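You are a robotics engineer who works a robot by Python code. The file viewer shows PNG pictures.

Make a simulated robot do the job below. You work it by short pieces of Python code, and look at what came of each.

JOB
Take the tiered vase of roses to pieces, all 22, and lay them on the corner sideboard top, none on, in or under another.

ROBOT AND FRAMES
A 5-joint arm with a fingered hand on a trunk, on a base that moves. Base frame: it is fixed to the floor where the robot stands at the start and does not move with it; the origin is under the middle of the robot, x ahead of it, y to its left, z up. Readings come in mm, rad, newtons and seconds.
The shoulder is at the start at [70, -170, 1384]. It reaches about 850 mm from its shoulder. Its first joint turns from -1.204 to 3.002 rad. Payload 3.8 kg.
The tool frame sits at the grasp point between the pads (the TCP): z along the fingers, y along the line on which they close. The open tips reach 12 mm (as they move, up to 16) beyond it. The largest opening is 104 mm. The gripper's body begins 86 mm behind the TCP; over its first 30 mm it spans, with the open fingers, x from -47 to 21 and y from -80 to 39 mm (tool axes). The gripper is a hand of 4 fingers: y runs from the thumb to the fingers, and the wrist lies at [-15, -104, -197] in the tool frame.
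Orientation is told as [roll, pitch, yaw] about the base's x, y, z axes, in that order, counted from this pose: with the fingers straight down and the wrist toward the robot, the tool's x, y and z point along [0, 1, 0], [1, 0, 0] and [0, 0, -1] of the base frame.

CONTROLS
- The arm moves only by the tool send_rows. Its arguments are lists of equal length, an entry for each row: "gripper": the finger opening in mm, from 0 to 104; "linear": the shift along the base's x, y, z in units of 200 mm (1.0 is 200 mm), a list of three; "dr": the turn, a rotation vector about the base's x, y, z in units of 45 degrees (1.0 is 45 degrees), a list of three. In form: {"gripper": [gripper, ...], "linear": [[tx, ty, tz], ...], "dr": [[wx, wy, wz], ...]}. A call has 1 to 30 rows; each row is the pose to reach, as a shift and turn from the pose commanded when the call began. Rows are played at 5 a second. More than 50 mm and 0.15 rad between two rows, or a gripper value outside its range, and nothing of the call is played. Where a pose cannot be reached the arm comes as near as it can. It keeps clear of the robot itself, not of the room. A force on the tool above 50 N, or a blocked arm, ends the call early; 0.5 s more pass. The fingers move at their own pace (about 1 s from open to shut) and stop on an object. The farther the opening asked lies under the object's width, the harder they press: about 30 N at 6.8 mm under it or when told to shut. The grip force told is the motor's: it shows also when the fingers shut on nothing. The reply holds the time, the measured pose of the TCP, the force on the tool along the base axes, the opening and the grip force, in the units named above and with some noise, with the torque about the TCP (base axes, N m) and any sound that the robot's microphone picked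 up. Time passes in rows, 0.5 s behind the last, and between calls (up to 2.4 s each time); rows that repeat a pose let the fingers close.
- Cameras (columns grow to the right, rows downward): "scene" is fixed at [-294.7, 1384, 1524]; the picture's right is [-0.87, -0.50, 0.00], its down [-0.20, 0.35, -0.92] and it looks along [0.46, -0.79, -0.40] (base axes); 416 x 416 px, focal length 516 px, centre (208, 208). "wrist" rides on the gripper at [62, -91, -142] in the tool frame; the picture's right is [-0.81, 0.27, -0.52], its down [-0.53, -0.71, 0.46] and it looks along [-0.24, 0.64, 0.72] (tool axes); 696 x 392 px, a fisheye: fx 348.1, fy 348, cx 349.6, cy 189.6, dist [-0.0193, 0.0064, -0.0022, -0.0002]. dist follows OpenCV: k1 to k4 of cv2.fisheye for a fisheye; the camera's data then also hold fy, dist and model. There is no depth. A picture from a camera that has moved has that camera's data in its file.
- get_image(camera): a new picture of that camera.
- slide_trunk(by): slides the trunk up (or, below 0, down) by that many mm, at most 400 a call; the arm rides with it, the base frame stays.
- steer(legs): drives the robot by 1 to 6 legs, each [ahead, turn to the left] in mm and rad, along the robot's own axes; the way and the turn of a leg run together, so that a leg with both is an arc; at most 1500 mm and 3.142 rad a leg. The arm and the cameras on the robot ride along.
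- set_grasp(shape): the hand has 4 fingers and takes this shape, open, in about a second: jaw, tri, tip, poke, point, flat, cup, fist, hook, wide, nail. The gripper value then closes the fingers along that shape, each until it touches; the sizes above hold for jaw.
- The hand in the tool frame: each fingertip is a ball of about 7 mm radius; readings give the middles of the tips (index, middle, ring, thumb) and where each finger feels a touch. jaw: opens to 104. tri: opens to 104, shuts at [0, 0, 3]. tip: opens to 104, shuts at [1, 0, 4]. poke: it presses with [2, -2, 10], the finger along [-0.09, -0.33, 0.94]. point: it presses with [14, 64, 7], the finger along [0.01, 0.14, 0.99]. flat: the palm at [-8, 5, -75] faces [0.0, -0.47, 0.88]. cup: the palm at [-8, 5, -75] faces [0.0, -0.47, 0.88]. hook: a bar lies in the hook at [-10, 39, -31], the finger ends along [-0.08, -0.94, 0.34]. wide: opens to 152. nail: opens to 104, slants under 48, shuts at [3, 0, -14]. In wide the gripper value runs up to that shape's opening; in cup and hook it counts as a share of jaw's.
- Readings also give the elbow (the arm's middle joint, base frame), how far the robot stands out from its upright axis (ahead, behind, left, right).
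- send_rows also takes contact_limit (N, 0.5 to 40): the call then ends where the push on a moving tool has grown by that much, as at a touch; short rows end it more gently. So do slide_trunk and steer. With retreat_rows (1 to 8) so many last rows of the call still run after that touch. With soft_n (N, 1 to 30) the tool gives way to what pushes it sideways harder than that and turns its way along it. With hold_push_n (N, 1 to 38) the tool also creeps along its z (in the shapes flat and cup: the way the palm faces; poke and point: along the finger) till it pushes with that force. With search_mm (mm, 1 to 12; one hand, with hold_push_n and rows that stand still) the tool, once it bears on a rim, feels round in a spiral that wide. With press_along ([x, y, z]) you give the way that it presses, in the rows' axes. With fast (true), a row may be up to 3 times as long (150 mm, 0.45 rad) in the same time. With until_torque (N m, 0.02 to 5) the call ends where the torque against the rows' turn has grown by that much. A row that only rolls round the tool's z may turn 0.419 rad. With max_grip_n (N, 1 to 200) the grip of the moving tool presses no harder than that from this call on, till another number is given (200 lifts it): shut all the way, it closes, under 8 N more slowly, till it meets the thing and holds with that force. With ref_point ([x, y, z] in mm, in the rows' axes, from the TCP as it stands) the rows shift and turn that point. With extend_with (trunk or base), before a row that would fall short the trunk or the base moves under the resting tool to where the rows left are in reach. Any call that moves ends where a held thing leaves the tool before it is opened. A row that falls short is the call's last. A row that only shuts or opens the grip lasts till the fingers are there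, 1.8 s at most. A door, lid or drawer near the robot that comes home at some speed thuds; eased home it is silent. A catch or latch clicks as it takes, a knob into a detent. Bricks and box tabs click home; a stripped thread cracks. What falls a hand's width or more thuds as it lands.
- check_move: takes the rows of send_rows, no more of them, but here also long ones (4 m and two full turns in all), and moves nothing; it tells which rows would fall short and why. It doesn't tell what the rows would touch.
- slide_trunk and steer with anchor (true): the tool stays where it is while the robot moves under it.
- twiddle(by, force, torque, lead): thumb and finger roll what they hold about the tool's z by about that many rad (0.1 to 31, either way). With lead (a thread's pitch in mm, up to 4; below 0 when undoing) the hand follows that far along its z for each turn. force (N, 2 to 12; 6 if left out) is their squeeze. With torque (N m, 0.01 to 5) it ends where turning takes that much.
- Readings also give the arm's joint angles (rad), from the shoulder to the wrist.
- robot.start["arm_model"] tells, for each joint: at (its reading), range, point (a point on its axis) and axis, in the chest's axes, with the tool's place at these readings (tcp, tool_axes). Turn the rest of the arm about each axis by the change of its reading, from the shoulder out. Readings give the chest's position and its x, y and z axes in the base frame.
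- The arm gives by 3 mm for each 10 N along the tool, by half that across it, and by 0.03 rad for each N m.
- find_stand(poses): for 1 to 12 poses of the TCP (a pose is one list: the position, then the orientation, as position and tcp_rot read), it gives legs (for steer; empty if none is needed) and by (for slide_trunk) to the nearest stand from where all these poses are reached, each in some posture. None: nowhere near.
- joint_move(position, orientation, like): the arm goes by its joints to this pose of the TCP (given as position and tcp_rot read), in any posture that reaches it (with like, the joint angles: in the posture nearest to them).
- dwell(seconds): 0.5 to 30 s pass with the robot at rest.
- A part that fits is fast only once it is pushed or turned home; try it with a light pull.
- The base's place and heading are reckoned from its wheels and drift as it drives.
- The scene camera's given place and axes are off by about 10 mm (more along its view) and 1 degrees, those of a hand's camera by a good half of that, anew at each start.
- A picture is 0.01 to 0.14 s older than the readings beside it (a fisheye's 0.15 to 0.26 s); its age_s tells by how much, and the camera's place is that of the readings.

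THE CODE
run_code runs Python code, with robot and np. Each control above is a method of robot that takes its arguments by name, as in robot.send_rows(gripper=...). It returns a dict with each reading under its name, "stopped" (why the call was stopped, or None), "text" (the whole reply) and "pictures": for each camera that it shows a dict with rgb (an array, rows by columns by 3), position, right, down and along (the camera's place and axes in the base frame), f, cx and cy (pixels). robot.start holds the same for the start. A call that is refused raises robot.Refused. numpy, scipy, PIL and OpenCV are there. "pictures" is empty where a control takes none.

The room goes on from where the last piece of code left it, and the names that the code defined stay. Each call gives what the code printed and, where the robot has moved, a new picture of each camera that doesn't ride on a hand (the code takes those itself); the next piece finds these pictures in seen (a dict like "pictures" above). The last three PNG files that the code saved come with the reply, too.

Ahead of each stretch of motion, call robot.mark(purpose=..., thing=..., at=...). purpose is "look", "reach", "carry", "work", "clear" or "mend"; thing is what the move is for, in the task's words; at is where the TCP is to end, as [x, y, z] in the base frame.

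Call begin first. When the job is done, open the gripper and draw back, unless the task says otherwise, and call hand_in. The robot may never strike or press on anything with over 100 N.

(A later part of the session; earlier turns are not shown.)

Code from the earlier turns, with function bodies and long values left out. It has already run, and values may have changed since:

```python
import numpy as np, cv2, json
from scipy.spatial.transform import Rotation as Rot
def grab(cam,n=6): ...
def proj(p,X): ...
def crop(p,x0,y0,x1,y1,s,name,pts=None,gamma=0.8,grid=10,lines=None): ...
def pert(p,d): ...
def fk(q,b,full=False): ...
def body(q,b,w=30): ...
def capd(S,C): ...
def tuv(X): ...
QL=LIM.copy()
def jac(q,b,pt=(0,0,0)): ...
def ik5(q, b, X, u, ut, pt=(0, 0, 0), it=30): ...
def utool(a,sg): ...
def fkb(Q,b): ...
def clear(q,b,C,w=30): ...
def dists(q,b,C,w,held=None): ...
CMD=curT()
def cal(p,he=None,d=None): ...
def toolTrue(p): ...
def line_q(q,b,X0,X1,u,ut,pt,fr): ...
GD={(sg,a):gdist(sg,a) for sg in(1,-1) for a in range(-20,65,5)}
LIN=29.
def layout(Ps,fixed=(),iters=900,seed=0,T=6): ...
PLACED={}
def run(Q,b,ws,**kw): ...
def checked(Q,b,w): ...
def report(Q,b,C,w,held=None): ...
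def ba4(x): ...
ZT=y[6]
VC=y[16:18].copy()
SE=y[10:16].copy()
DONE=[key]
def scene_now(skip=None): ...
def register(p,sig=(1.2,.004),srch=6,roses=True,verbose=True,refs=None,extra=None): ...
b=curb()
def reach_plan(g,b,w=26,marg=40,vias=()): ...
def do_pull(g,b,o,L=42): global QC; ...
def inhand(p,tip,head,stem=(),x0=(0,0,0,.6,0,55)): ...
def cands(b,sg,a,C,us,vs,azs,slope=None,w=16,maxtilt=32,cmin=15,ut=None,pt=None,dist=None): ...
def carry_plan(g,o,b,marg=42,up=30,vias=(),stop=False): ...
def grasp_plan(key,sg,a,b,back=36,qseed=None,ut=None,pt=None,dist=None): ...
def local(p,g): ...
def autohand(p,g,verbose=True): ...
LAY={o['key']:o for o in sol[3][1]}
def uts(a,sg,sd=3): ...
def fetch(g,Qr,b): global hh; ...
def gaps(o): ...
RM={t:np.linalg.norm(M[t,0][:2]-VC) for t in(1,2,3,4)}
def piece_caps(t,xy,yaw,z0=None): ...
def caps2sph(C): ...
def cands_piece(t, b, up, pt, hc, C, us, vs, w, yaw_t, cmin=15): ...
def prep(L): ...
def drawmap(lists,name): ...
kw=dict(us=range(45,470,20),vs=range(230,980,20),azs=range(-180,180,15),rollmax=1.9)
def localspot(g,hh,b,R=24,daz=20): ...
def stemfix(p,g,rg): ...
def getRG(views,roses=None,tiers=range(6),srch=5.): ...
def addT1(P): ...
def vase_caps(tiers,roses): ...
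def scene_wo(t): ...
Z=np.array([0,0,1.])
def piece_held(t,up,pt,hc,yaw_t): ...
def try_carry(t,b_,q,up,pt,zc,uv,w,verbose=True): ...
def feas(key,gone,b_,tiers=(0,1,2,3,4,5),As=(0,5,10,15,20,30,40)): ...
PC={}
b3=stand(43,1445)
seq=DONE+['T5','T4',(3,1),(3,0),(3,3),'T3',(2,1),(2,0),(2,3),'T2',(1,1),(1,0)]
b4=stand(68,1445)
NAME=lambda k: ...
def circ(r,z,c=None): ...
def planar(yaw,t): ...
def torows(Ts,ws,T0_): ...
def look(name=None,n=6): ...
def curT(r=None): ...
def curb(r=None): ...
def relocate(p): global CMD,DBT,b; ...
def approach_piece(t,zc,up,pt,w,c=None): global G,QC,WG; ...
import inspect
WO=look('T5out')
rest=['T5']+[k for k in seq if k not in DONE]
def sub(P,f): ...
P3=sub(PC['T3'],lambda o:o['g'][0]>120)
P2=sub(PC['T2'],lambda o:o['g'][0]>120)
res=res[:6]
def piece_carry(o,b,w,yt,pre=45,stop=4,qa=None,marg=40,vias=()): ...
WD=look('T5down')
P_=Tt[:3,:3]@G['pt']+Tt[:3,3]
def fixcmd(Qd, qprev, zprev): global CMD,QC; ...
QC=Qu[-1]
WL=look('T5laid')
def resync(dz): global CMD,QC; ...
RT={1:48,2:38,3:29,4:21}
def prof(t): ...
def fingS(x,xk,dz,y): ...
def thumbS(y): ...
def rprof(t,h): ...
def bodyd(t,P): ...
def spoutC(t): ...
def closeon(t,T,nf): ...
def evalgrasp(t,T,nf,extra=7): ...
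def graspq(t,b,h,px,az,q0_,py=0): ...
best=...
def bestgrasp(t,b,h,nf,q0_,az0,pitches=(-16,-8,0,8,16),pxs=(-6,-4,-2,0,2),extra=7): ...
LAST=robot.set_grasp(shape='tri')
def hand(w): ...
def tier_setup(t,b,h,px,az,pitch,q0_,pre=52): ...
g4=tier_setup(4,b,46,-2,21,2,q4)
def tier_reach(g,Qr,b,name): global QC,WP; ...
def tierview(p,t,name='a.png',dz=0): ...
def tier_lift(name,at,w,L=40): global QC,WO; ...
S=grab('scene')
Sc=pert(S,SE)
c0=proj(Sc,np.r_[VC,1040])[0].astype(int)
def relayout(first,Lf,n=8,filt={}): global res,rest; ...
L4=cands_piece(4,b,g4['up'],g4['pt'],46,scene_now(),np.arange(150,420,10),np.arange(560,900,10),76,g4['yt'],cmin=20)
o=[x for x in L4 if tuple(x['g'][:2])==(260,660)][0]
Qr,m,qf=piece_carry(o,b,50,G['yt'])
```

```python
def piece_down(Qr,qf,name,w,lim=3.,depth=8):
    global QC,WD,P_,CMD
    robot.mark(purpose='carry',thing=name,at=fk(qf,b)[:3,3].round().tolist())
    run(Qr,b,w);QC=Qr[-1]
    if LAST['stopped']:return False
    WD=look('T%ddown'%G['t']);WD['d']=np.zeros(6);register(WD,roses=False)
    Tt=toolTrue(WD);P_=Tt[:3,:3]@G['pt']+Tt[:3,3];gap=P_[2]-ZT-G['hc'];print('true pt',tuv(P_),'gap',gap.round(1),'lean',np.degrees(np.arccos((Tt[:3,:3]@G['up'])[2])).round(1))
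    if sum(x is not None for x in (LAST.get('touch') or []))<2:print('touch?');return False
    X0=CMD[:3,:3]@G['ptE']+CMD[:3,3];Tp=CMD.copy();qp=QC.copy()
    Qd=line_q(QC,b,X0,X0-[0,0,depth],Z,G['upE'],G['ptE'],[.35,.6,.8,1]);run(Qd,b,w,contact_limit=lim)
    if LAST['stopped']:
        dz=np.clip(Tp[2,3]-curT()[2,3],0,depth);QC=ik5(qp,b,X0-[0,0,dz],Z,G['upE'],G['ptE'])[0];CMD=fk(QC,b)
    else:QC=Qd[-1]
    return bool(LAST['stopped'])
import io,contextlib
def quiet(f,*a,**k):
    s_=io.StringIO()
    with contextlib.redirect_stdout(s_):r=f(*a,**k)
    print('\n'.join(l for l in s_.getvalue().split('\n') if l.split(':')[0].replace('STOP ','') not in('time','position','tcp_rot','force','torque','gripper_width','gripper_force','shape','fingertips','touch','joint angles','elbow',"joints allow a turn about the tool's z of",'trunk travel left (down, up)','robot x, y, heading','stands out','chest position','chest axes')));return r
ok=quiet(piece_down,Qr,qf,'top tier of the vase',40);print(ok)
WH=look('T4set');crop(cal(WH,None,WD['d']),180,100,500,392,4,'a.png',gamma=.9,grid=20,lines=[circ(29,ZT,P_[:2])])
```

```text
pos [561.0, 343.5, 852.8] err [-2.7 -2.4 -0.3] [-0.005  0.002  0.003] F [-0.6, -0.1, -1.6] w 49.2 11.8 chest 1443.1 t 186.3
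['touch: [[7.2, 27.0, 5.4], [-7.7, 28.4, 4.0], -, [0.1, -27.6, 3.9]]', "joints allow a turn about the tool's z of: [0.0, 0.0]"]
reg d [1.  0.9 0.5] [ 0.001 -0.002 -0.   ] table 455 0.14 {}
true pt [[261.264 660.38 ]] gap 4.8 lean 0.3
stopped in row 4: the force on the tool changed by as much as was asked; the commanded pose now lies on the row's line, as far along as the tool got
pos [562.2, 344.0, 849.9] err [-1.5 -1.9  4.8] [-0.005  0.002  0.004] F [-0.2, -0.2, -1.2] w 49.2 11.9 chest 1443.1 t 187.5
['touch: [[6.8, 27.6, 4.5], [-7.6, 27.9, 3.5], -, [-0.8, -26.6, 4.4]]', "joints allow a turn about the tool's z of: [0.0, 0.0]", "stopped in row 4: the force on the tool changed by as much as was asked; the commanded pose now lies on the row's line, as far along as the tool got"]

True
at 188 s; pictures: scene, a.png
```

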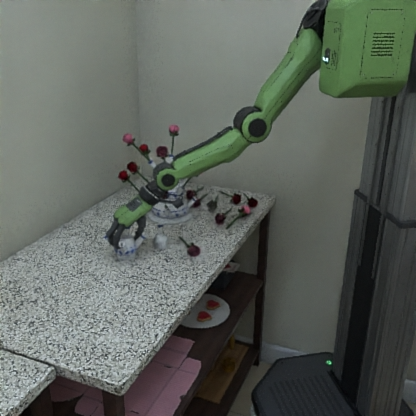

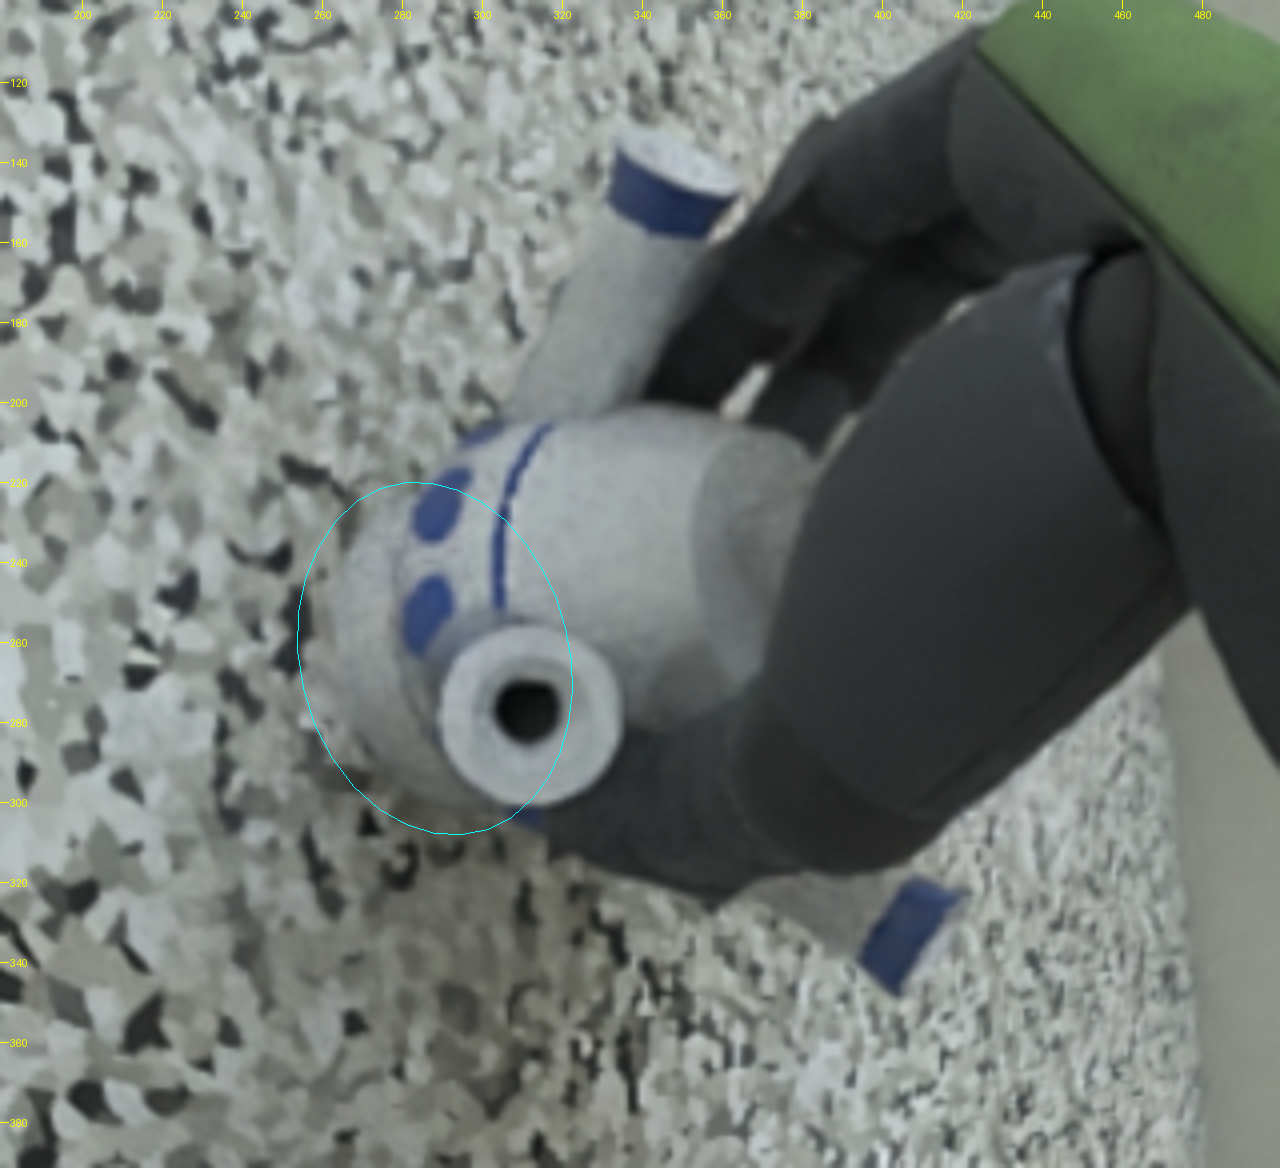

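```python
def ik6(q,b,T,pt,wr=(150,150,150),it=25):
    # tool point exactly, orientation in the least-squares sense (weights about base axes)
    q=np.array(q,float);X=T[:3,:3]@pt+T[:3,3];wr=np.array(wr)
    for i in range(it):
        Tq,Y,Jp,Jr=jac(q,b,pt);e=np.r_[10*(X-Y),wr*Rot.from_matrix(T[:3,:3]@Tq[:3,:3].T).as_rotvec()];J=np.vstack([10*Jp,wr[:,None]*Jr])
        q=np.clip(q+np.linalg.solve(J.T@J+20*np.eye(5),J.T@e),QL[:,0],QL[:,1])
    return q
def tier_here(t,xy,yaw):
    C=[]
    for k in range(4):
        e=np.array([np.cos(yaw+k*np.pi/2),np.sin(yaw+k*np.pi/2),0]);u=e*np.sin(.66)+Z*np.cos(.66);m=np.r_[xy,ZT+67]+RM[t]*e;C.append([*(m-3*u),*(m-50*u),8.3])
    return np.array(C)
def plan_release(w,L=52):
    t=G['t'];Tt=curT();d=Tt[:3,:3]@G['yt'];yaw=np.arctan2(d[1],d[0]);SC=tier_here(t,P_[:2],yaw);Qu=[];q=QC
    for z in(0,4,14,28,42,L):
        T=CMD.copy();T[2,3]+=z;q=ik6(q,b,T,G['ptE']);Qu.append(q)
        print(z,np.degrees(Rot.from_matrix(fk(q,b)[:3,:3]@CMD[:3,:3].T).as_rotvec()).round(1),capd(body(q,b,w)[1],SC).min().round(1),end='; ')
    Qu=np.array(Qu);print();report(Qu,b,scene_now(),w);print(checked(Qu,b,w))
    o=dict(LAY['T%d'%t]);o['X']=np.r_[P_[:2],ZT+G['hc']];o['yaw']=yaw;o['caps']=piece_caps(t,P_[:2],yaw);o['rs']=caps2sph(o['caps']);return Qu,o
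def release(Qu,o,w,name):
    global QC,WL
    robot.mark(purpose='clear',thing=name,at=fk(Qu[-1],b)[:3,3].round().tolist())
    run(Qu,b,w);QC=Qu[-1];PLACED[o['key']]=o;t=o['t']
    WL=look('T%dlaid'%t);WL['d']=WD['d'].copy();register(WL,roses=False)
    crop(cal(WL),0,0,696,392,2,'l.png',gamma=.7,grid=20,lines=[circ(RT[t],ZT+64,o['X'][:2])]+[np.array([c[:3],c[3:6]]) for c in tier_here(t,o['X'][:2],o['yaw'])])
Qu,o=plan_release(72)
```

```text
0 [0. 0. 0.] 6.6; 4 [0. 0. 0.] 8.0; 14 [0. 0. 0.] 10.3; 28 [0.1 0.1 0.1] 15.4; 42 [0.1 0.1 0.1] 22.5; 52 [0.1 0.1 0.1] 28.9; 
n 6 obj [48, 50, 53, 58, 61, 64] min obj/table/wall/self [ 48.  37. 235.  22.]
True
at 188 s; pictures: scene
```

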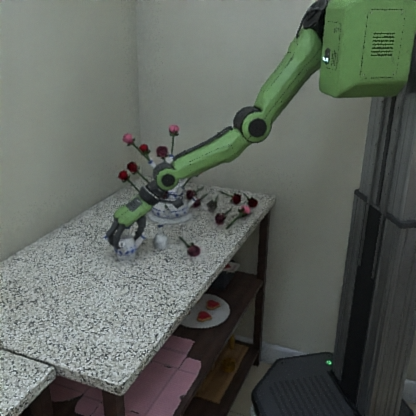

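```python
release(Qu,o,72,'top tier of the vase')
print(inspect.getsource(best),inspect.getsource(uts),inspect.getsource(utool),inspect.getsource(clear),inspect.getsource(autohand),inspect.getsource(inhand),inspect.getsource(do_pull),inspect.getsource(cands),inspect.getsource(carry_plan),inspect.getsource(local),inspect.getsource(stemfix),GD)
```

```text
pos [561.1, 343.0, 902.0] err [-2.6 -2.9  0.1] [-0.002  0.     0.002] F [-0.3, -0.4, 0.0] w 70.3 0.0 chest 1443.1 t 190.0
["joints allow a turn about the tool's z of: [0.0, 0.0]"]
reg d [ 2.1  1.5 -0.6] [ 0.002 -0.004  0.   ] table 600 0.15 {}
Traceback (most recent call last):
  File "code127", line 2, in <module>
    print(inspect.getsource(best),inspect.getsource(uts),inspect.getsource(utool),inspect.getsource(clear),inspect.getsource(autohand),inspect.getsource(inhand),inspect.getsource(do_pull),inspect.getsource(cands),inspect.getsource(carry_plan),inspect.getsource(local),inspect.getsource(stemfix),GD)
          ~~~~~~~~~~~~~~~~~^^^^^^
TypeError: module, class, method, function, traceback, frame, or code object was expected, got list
at 190 s; pictures: scene, l.png
```

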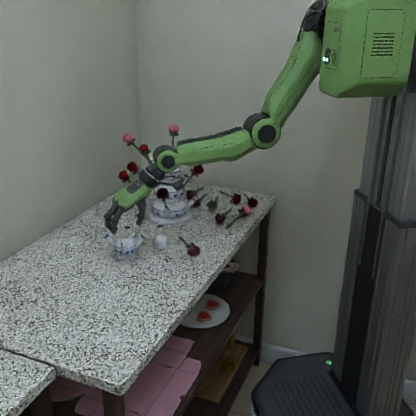

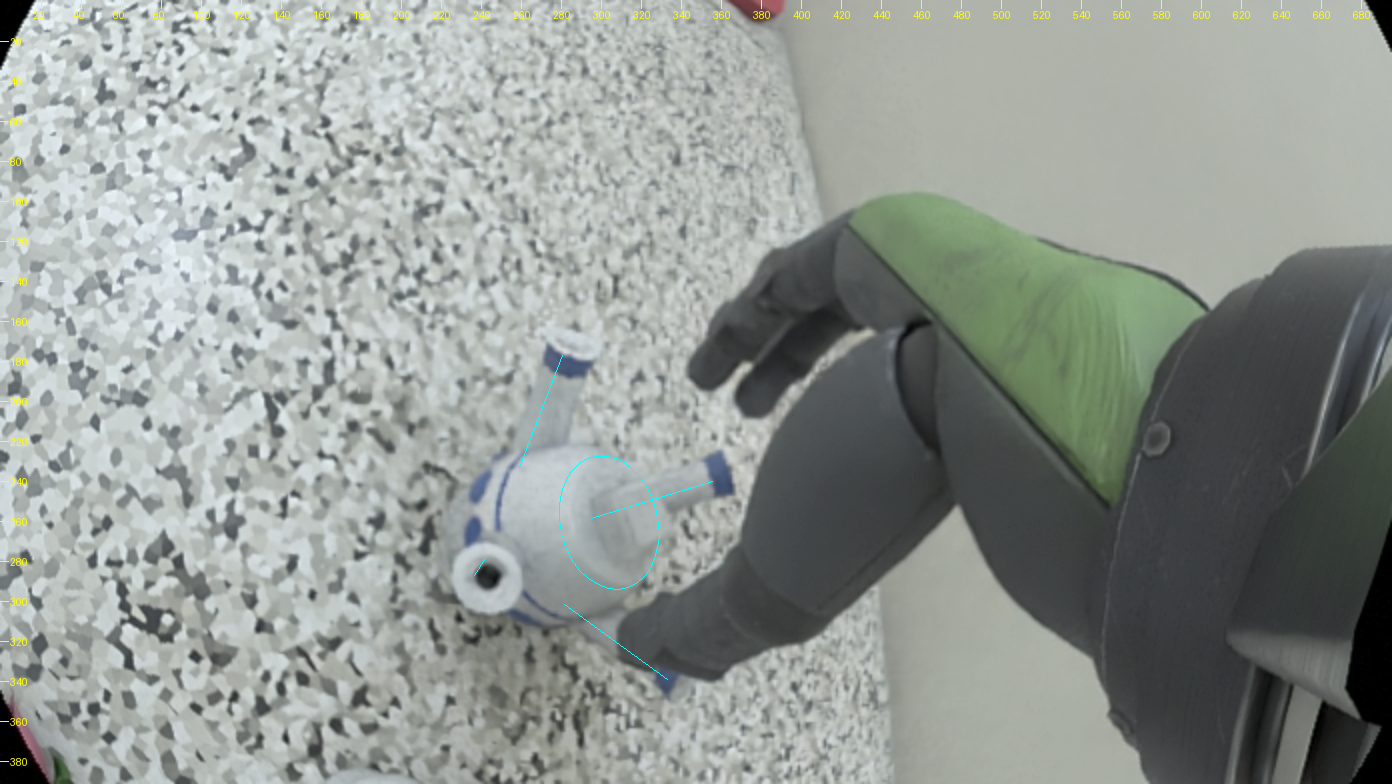

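```python
import linecache,ast,re
defs={}
for fn in sorted([k for k in linecache.cache if re.fullmatch(r'code\d+',k)],key=lambda k:int(k[4:])):
    src=''.join(linecache.cache[fn][2])
    try:tr=ast.parse(src)
    except Exception:continue
    for nd in tr.body:
        if isinstance(nd,ast.FunctionDef):defs.setdefault(nd.name,[]).append((fn,ast.get_source_segment(src,nd)))
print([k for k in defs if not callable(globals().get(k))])
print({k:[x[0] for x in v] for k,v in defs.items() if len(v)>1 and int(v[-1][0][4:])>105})
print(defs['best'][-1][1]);exec(defs['best'][-1][1])
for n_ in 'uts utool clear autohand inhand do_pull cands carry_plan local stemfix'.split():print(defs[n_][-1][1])
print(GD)
```

```text
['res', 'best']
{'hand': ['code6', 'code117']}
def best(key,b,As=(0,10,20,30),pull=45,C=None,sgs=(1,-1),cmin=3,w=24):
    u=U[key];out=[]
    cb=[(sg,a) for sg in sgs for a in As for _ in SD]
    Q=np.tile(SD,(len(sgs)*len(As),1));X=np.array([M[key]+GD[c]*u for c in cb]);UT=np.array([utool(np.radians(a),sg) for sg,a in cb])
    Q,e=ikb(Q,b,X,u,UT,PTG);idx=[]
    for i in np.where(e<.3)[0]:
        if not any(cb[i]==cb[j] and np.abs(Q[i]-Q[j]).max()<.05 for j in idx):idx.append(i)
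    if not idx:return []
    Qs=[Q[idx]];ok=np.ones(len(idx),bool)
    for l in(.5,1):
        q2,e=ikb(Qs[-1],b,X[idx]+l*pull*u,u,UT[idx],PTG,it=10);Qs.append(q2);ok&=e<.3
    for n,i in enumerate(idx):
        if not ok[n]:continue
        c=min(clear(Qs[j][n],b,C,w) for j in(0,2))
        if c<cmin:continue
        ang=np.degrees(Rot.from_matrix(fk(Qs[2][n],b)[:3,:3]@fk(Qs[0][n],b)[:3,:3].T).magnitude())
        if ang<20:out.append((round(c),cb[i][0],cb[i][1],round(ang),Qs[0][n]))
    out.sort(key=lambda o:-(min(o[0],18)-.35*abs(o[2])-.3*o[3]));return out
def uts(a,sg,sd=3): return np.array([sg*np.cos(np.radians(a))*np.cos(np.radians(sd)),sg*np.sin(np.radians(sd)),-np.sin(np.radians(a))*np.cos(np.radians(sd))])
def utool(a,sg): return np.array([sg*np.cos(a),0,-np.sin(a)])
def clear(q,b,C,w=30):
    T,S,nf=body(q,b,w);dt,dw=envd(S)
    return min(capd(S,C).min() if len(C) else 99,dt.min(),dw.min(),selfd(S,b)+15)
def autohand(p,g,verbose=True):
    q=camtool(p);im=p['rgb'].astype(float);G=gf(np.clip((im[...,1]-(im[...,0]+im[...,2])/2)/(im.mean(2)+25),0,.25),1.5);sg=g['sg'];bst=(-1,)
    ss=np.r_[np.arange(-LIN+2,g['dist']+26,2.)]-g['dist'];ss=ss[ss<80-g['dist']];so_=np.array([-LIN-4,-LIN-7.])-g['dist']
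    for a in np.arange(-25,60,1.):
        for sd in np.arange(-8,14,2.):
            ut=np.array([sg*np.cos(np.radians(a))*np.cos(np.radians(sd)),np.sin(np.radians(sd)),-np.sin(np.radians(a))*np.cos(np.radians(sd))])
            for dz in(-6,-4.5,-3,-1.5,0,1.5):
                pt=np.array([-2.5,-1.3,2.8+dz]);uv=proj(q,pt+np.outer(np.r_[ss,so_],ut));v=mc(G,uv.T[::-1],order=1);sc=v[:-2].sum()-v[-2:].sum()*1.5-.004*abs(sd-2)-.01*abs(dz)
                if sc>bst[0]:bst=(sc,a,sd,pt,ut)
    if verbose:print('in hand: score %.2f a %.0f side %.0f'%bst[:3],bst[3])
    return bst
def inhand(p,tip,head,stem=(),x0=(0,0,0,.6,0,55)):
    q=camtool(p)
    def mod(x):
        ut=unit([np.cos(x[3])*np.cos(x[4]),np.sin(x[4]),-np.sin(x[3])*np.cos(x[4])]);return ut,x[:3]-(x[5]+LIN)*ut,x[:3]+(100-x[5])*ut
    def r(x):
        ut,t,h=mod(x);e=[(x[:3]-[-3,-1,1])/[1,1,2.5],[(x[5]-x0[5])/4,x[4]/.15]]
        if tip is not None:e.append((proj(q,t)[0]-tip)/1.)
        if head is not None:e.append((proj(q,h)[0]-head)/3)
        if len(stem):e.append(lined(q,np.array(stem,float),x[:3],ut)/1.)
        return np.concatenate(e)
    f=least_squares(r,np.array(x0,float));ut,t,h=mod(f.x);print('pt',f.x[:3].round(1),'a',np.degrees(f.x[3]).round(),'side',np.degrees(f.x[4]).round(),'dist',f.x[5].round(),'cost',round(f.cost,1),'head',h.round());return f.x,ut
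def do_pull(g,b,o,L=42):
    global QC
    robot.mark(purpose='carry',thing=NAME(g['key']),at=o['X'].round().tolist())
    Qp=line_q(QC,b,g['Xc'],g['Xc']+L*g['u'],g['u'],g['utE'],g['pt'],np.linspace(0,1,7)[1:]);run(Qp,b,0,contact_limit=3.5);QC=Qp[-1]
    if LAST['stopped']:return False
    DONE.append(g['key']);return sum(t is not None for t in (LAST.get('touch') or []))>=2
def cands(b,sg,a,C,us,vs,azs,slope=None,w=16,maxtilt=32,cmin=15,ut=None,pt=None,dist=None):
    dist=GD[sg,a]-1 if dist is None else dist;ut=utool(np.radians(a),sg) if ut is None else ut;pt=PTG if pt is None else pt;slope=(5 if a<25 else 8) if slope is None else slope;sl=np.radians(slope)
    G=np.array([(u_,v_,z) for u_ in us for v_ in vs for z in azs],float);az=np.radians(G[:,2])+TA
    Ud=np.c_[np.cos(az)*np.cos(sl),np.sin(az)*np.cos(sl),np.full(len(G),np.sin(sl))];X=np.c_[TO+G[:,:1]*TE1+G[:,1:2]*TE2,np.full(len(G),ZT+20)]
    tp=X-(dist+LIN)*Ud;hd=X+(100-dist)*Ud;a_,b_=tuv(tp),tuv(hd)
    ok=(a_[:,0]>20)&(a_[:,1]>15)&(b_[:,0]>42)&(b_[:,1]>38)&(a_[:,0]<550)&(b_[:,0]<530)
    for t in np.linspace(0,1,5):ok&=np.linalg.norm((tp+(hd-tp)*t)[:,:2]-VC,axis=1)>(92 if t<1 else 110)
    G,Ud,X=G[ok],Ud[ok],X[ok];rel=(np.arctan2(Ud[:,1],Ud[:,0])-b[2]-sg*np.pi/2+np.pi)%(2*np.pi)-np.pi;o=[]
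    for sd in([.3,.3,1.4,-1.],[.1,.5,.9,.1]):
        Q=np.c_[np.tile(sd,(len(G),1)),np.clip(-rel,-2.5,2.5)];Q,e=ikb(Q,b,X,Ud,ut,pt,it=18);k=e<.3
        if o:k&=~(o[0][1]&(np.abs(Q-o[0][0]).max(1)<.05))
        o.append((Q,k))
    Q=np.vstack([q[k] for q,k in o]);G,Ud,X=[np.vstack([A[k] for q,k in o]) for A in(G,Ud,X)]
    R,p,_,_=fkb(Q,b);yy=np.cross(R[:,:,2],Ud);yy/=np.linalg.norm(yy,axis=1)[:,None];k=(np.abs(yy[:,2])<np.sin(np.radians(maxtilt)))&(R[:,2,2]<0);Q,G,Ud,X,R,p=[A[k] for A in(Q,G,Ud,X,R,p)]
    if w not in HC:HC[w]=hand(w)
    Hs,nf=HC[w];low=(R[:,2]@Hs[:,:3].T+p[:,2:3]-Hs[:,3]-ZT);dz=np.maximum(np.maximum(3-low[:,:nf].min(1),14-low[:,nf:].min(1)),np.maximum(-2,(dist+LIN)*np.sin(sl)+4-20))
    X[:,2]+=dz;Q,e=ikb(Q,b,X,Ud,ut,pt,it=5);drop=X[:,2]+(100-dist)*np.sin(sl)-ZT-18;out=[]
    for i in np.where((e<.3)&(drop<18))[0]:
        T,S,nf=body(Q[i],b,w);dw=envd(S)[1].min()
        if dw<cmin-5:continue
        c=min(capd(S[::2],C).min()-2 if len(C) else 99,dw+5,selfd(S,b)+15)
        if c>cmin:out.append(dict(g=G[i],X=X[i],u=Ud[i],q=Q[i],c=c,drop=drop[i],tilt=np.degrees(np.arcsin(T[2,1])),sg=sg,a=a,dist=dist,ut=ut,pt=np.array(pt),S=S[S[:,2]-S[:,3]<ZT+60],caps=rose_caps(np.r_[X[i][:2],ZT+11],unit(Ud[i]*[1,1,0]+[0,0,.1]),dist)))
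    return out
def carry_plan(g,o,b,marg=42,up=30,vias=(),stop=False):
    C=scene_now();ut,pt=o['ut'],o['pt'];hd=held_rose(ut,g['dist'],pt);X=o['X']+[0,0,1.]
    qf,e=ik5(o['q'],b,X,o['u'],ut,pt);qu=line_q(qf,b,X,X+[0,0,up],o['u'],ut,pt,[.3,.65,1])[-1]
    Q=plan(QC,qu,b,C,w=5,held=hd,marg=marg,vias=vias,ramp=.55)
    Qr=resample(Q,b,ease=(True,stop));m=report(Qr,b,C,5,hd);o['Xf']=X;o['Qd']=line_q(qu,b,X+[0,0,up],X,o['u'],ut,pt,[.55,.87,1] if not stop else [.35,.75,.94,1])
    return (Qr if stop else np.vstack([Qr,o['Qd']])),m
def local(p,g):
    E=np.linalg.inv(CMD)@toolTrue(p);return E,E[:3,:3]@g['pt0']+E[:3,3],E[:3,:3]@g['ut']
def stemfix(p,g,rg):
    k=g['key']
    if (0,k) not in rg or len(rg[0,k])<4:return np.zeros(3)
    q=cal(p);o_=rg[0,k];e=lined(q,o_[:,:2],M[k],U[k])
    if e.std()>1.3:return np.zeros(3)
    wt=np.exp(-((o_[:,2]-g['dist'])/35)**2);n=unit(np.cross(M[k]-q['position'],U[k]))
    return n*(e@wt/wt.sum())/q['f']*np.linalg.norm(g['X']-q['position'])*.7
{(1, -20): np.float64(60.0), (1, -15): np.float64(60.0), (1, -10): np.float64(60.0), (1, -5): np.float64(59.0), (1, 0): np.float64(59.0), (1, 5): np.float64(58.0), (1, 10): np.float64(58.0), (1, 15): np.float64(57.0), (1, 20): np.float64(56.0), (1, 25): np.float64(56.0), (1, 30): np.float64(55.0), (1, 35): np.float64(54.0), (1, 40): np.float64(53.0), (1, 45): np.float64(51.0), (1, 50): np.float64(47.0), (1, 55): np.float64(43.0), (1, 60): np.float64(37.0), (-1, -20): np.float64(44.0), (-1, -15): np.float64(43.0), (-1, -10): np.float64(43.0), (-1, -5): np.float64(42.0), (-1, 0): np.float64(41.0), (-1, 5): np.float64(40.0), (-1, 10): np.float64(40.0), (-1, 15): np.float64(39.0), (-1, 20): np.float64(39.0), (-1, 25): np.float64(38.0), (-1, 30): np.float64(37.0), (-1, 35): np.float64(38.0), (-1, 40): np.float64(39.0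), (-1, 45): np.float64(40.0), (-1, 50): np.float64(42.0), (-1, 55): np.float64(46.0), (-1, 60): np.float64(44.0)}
at 190 s; pictures: none, as the robot has not moved
```

```python
PTG=np.array([.5,-1.,1.8])
for a_ in range(-20,16,5):GD[-1,a_]=55.
exec(defs['autohand'][-1][1].replace('pt=np.array([-2.5,-1.3,2.8+dz])','pt=np.array([PTG[0],PTG[1],2.8+dz])'))
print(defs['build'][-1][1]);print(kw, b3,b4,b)
for key in[(3,1),(3,0),(3,3)]:
    print(key,[(x[:4],x[4].round(2).tolist()) for x in best(key,b,As=(0,5,10,20),C=scene_now(key))[:5]])
```

```text
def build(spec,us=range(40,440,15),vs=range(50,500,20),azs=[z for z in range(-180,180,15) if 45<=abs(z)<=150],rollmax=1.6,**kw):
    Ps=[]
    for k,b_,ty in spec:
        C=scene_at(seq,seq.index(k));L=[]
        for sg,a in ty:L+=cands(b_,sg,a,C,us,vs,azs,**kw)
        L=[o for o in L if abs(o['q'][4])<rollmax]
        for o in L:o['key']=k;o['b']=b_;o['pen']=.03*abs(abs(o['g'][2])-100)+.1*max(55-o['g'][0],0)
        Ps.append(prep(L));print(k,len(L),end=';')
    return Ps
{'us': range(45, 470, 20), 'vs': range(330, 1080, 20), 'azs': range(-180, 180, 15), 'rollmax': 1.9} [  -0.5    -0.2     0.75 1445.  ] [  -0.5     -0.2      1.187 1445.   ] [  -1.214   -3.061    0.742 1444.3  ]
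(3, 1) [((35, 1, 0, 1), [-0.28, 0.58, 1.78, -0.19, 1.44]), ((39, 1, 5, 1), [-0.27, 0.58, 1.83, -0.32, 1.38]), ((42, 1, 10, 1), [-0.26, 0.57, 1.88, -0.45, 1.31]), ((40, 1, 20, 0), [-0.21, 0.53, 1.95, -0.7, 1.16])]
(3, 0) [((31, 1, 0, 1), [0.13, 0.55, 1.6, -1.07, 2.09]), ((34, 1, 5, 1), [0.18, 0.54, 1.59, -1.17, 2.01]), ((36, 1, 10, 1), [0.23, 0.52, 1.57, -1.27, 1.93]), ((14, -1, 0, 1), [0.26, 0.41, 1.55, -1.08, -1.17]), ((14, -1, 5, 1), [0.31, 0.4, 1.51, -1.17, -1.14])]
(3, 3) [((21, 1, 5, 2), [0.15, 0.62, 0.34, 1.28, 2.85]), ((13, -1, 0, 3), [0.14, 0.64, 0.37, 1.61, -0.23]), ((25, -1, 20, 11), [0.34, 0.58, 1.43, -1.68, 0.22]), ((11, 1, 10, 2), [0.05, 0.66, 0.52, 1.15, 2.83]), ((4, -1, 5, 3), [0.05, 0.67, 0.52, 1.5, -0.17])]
at 190 s; pictures: none, as the robot has not moved
```

```python
def relay_all(n=10,filt={}):
    global res,rest
    rest=[k for k in seq if k not in DONE];Ps=[filt.get(k,PC[k]) for k in rest]
    res=[layout(Ps,list(PLACED.values()),iters=1200,seed=s_) for s_ in range(n)];res.sort(key=lambda x:x[0]);res=[(t_,[dict(o,key=k) for k,o in zip(rest,Ls)]) for t_,Ls in res[:6]]
    drawmap([(round(t_,1),list(PLACED.values())+Ls) for t_,Ls in res],'m.png')
relay_all(14,{'T3':P3,'T2':P2})
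g=grasp_plan((3,1),1,10,b,ut=uts(10,1));Qr,m=reach_plan(g,b)
print(np.c_[tuv(fkb(Qr,b)[1]),fkb(Qr,b)[1][:,2]-ZT].round().astype(int).tolist())
```

```text
(3, 1) grasp (42, 1, 10, 1) e 0.00 0.00 [-0.266  0.582  1.853 -0.377  1.311] clear [ 42. 222.  56. 146.] pre [-0.357  0.757  1.963 -0.415  1.484] 10 -0.25 z [ 0.21  0.68 -0.7 ]
routes [(286, -12), (11, 24), (15, 20), (13, 17), (281, -24)]
n 16 obj [35, 55, 49, 42, 39, 41, 43, 39, 41, 46, 44, 34, 27, 20, 17, 16] min obj/table/wall/self [ 16. 103.  11.  23.]
[[266, 655, 115], [279, 640, 145], [290, 624, 178], [300, 605, 213], [310, 583, 244], [318, 559, 269], [325, 531, 289], [326, 497, 304], [319, 457, 307], [307, 420, 296], [288, 405, 281], [270, 406, 273], [253, 410, 268], [242, 414, 266], [236, 415, 265], [235, 416, 265]]
at 190 s; pictures: m.png
```

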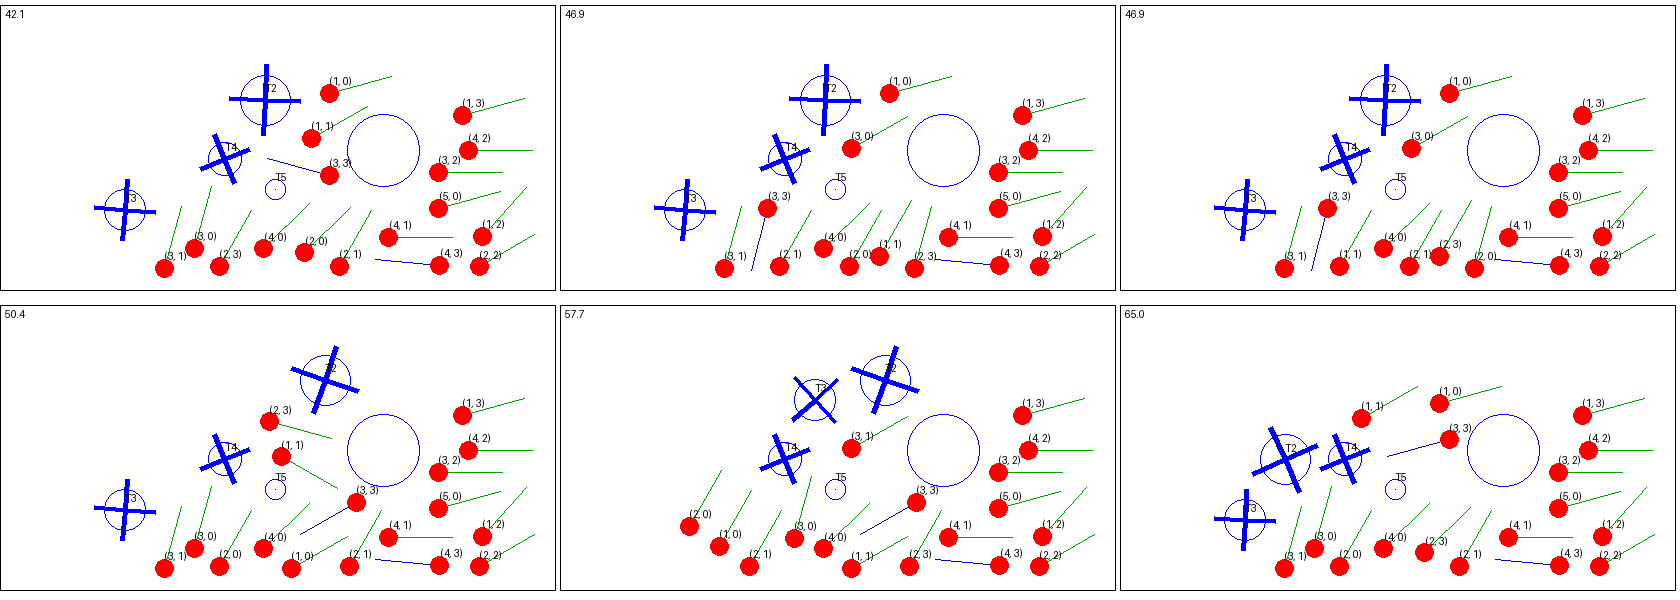

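```python
for o in res[0][1]:LAY[o['key']]=o
for a_ in(10,15,20):
    for bk in(36,28):
        g=grasp_plan((3,1),1,a_,b,ut=uts(a_,1),back=bk);print('   ',a_,bk,dists(g['qp'],b,scene_now(),26)[1].round())
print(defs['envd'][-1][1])
```

```text
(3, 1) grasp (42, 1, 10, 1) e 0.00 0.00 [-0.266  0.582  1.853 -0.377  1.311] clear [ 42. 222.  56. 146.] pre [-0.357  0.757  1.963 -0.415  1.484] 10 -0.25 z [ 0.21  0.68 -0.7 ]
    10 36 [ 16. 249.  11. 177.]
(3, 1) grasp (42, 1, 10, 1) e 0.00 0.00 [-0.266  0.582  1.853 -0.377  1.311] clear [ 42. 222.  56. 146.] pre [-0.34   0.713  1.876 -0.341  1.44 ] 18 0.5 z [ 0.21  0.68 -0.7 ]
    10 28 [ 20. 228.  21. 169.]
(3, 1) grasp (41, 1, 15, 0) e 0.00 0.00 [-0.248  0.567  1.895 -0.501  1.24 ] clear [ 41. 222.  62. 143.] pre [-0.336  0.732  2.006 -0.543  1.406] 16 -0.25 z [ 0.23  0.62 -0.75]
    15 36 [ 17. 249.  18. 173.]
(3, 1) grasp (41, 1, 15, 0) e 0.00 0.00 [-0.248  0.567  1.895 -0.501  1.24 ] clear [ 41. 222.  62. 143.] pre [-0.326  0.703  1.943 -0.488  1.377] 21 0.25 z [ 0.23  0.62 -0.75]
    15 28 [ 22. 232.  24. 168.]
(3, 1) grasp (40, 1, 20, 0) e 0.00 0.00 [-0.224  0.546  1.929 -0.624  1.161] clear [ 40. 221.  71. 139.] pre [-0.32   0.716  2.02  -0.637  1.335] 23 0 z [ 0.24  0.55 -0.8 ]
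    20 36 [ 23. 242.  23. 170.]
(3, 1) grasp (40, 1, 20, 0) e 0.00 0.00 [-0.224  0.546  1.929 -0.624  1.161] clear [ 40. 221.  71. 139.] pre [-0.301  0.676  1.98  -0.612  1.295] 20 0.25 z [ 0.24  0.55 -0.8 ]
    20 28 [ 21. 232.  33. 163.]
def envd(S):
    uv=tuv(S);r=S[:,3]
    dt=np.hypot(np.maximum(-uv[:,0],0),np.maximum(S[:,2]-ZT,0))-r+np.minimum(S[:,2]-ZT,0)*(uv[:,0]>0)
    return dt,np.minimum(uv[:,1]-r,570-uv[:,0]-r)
at 190 s; pictures: none, as the robot has not moved
```

```python
g=grasp_plan((3,1),1,15,b,ut=uts(15,1),back=28);Qr,m=reach_plan(g,b)
print(np.c_[tuv(fkb(Qr,b)[1]),fkb(Qr,b)[1][:,2]-ZT].round().astype(int).tolist())
if m[0]>15 and m[2]>15 and m[3]>15:
    ok=fetch(g,Qr,b);print(ok,LAST['fingertips'])
```

```text
(3, 1) grasp (41, 1, 15, 0) e 0.00 0.00 [-0.248  0.567  1.895 -0.501  1.24 ] clear [ 41. 222.  62. 143.] pre [-0.326  0.703  1.943 -0.488  1.377] 21 0.25 z [ 0.23  0.62 -0.75]
routes [(286, -18), (11, 23), (16, 20), (11, 23), (280, -25)]
n 16 obj [35, 56, 48, 40, 45, 42, 39, 39, 39, 42, 38, 32, 25, 23, 22, 22] min obj/table/wall/self [ 22. 103.  24.  23.]
[[265, 653, 115], [275, 636, 146], [282, 617, 180], [286, 596, 215], [288, 573, 250], [289, 548, 284], [289, 520, 315], [287, 484, 336], [282, 443, 332], [274, 411, 308], [265, 403, 284], [257, 405, 268], [249, 408, 257], [244, 410, 251], [241, 411, 249], [241, 411, 248]]
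pos [578.5, 95.3, 1048.9] err [-0.1 -0.4 -1. ] [-0.002  0.006  0.003] F [-0.9, 0.9, -0.2] w 25.1 0.1 chest 1443.1 t 193.7
["joints allow a turn about the tool's z of: [0.524, -0.175]"]
reg d [-1.2  3.7 -1. ] [ 0.    -0.002 -0.001] table 934 0.11 {'31': (8, 1.3, 1.4), '20': (7, 1.3, 0.7), '11': (14, -0.5, 0.2)}
true-cmd (array([-0.2,  3. , -1.4]), array([-0.003,  0.001,  0.001]))
n 5 obj [40, 40, 40, 41, 41] min obj/table/wall/self [ 40. 223.  33. 146.]
pos [580.9, 117.5, 1039.9] err [-0.3 -0.8 -0.9] [-0.001  0.003  0.002] F [-0.4, 0.8, -0.4] w 24.1 0.1 chest 1443.1 t 195.5
["joints allow a turn about the tool's z of: [0.0, 0.0]"]
reg d [-0.4  2.7 -0.7] [-0.001 -0.003  0.   ] table 898 0.1 {'31': (5, 0.5, 1.3), '20': (4, 0.3, 1.0), '11': (10, -0.7, -0.2)}
true-cmd (array([-0.6,  2. , -0.8]), array([-0.003,  0.001,  0.001])) grasp point off (tool) [0.4 0.1 1.2] touch None
pos [580.9, 117.3, 1040.3] err [-0.6 -1.8  0. ] [-0.001  0.003  0.003] F [-0.5, -0.6, 0.3] w 2.4 8.0 chest 1443.1 t 197.4
['touch: [[9.3, 0.4, 4.5], [-9.1, -1.0, 6.0], -, [0.9, -5.4, 5.6]]', "joints allow a turn about the tool's z of: [0.0, 0.0]"]
pos [569.9, 144.9, 1070.5] err [ 0.9  0.7 -1.1] [-0.002  0.003  0.003] F [-0.2, 1.0, 0.1] w 0.9 6.3 chest 1443.1 t 199.5
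['touch: [[8.1, -0.3, 4.9], [-7.8, 1.4, 9.3], -, [1.2, -4.7, 6.5]]', "joints allow a turn about the tool's z of: [0.0, 0.0]"]
in hand: score 3.62 a 15 side 6 [ 0.5 -1.   4.3]
True [[9.7, 3.9, 4.2], [-8.4, 4.3, 2.9], [-25.5, -3.9, -65.8], [-1.2, -9.9, 3.8]]
at 200 s; pictures: scene, a.png, c.png, b.png
```

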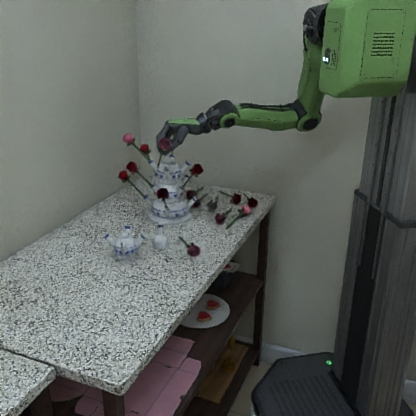

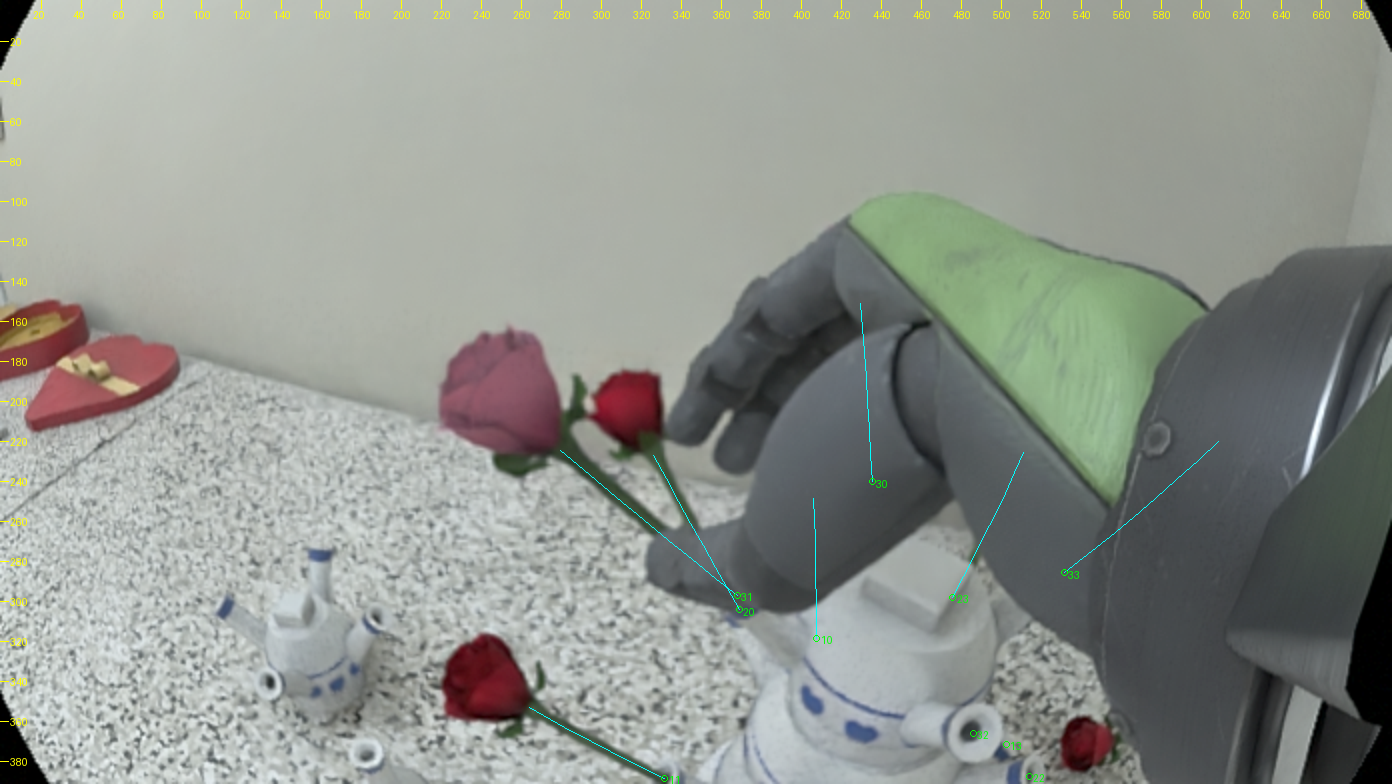

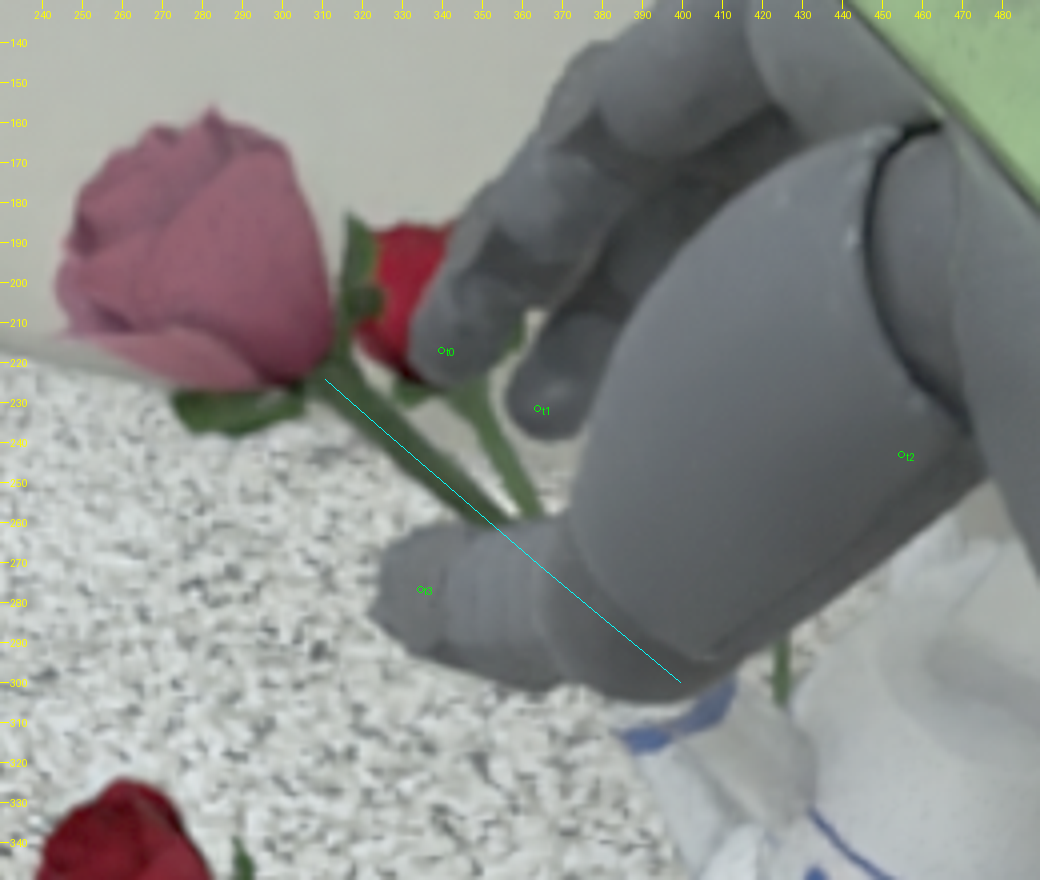

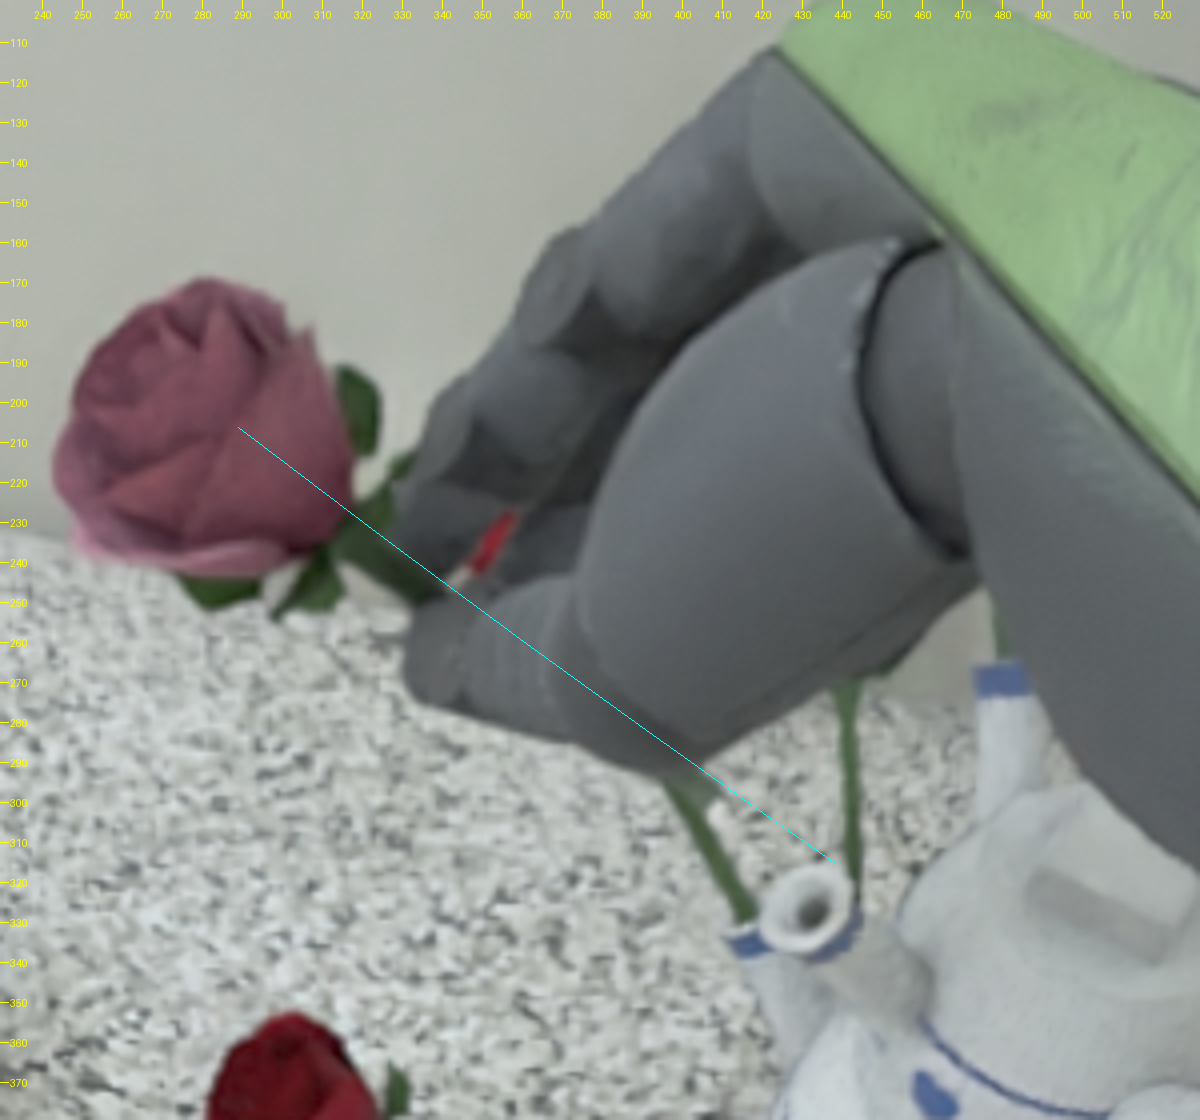

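```python
p=look('out2')
crop(p,380,200,520,340,8,'a.png',gamma=.6,grid=10)
S=grab('scene');Sc=pert(S,SE);c0=proj(Sc,CMD[:3,3])[0].astype(int)
Tt=CMD
def roseline(pt,ut,dist,T):return (pt+np.outer(np.linspace(-dist-LIN,100-dist,6),ut))@T[:3,:3].T+T[:3,3]
crop(Sc,c0[0]-35,c0[1]-35,c0[0]+35,c0[1]+35,12,'b.png',gamma=.7)
print(g['dist'])
```

```text
55.888559737012464
at 200 s; pictures: a.png, b.png
```

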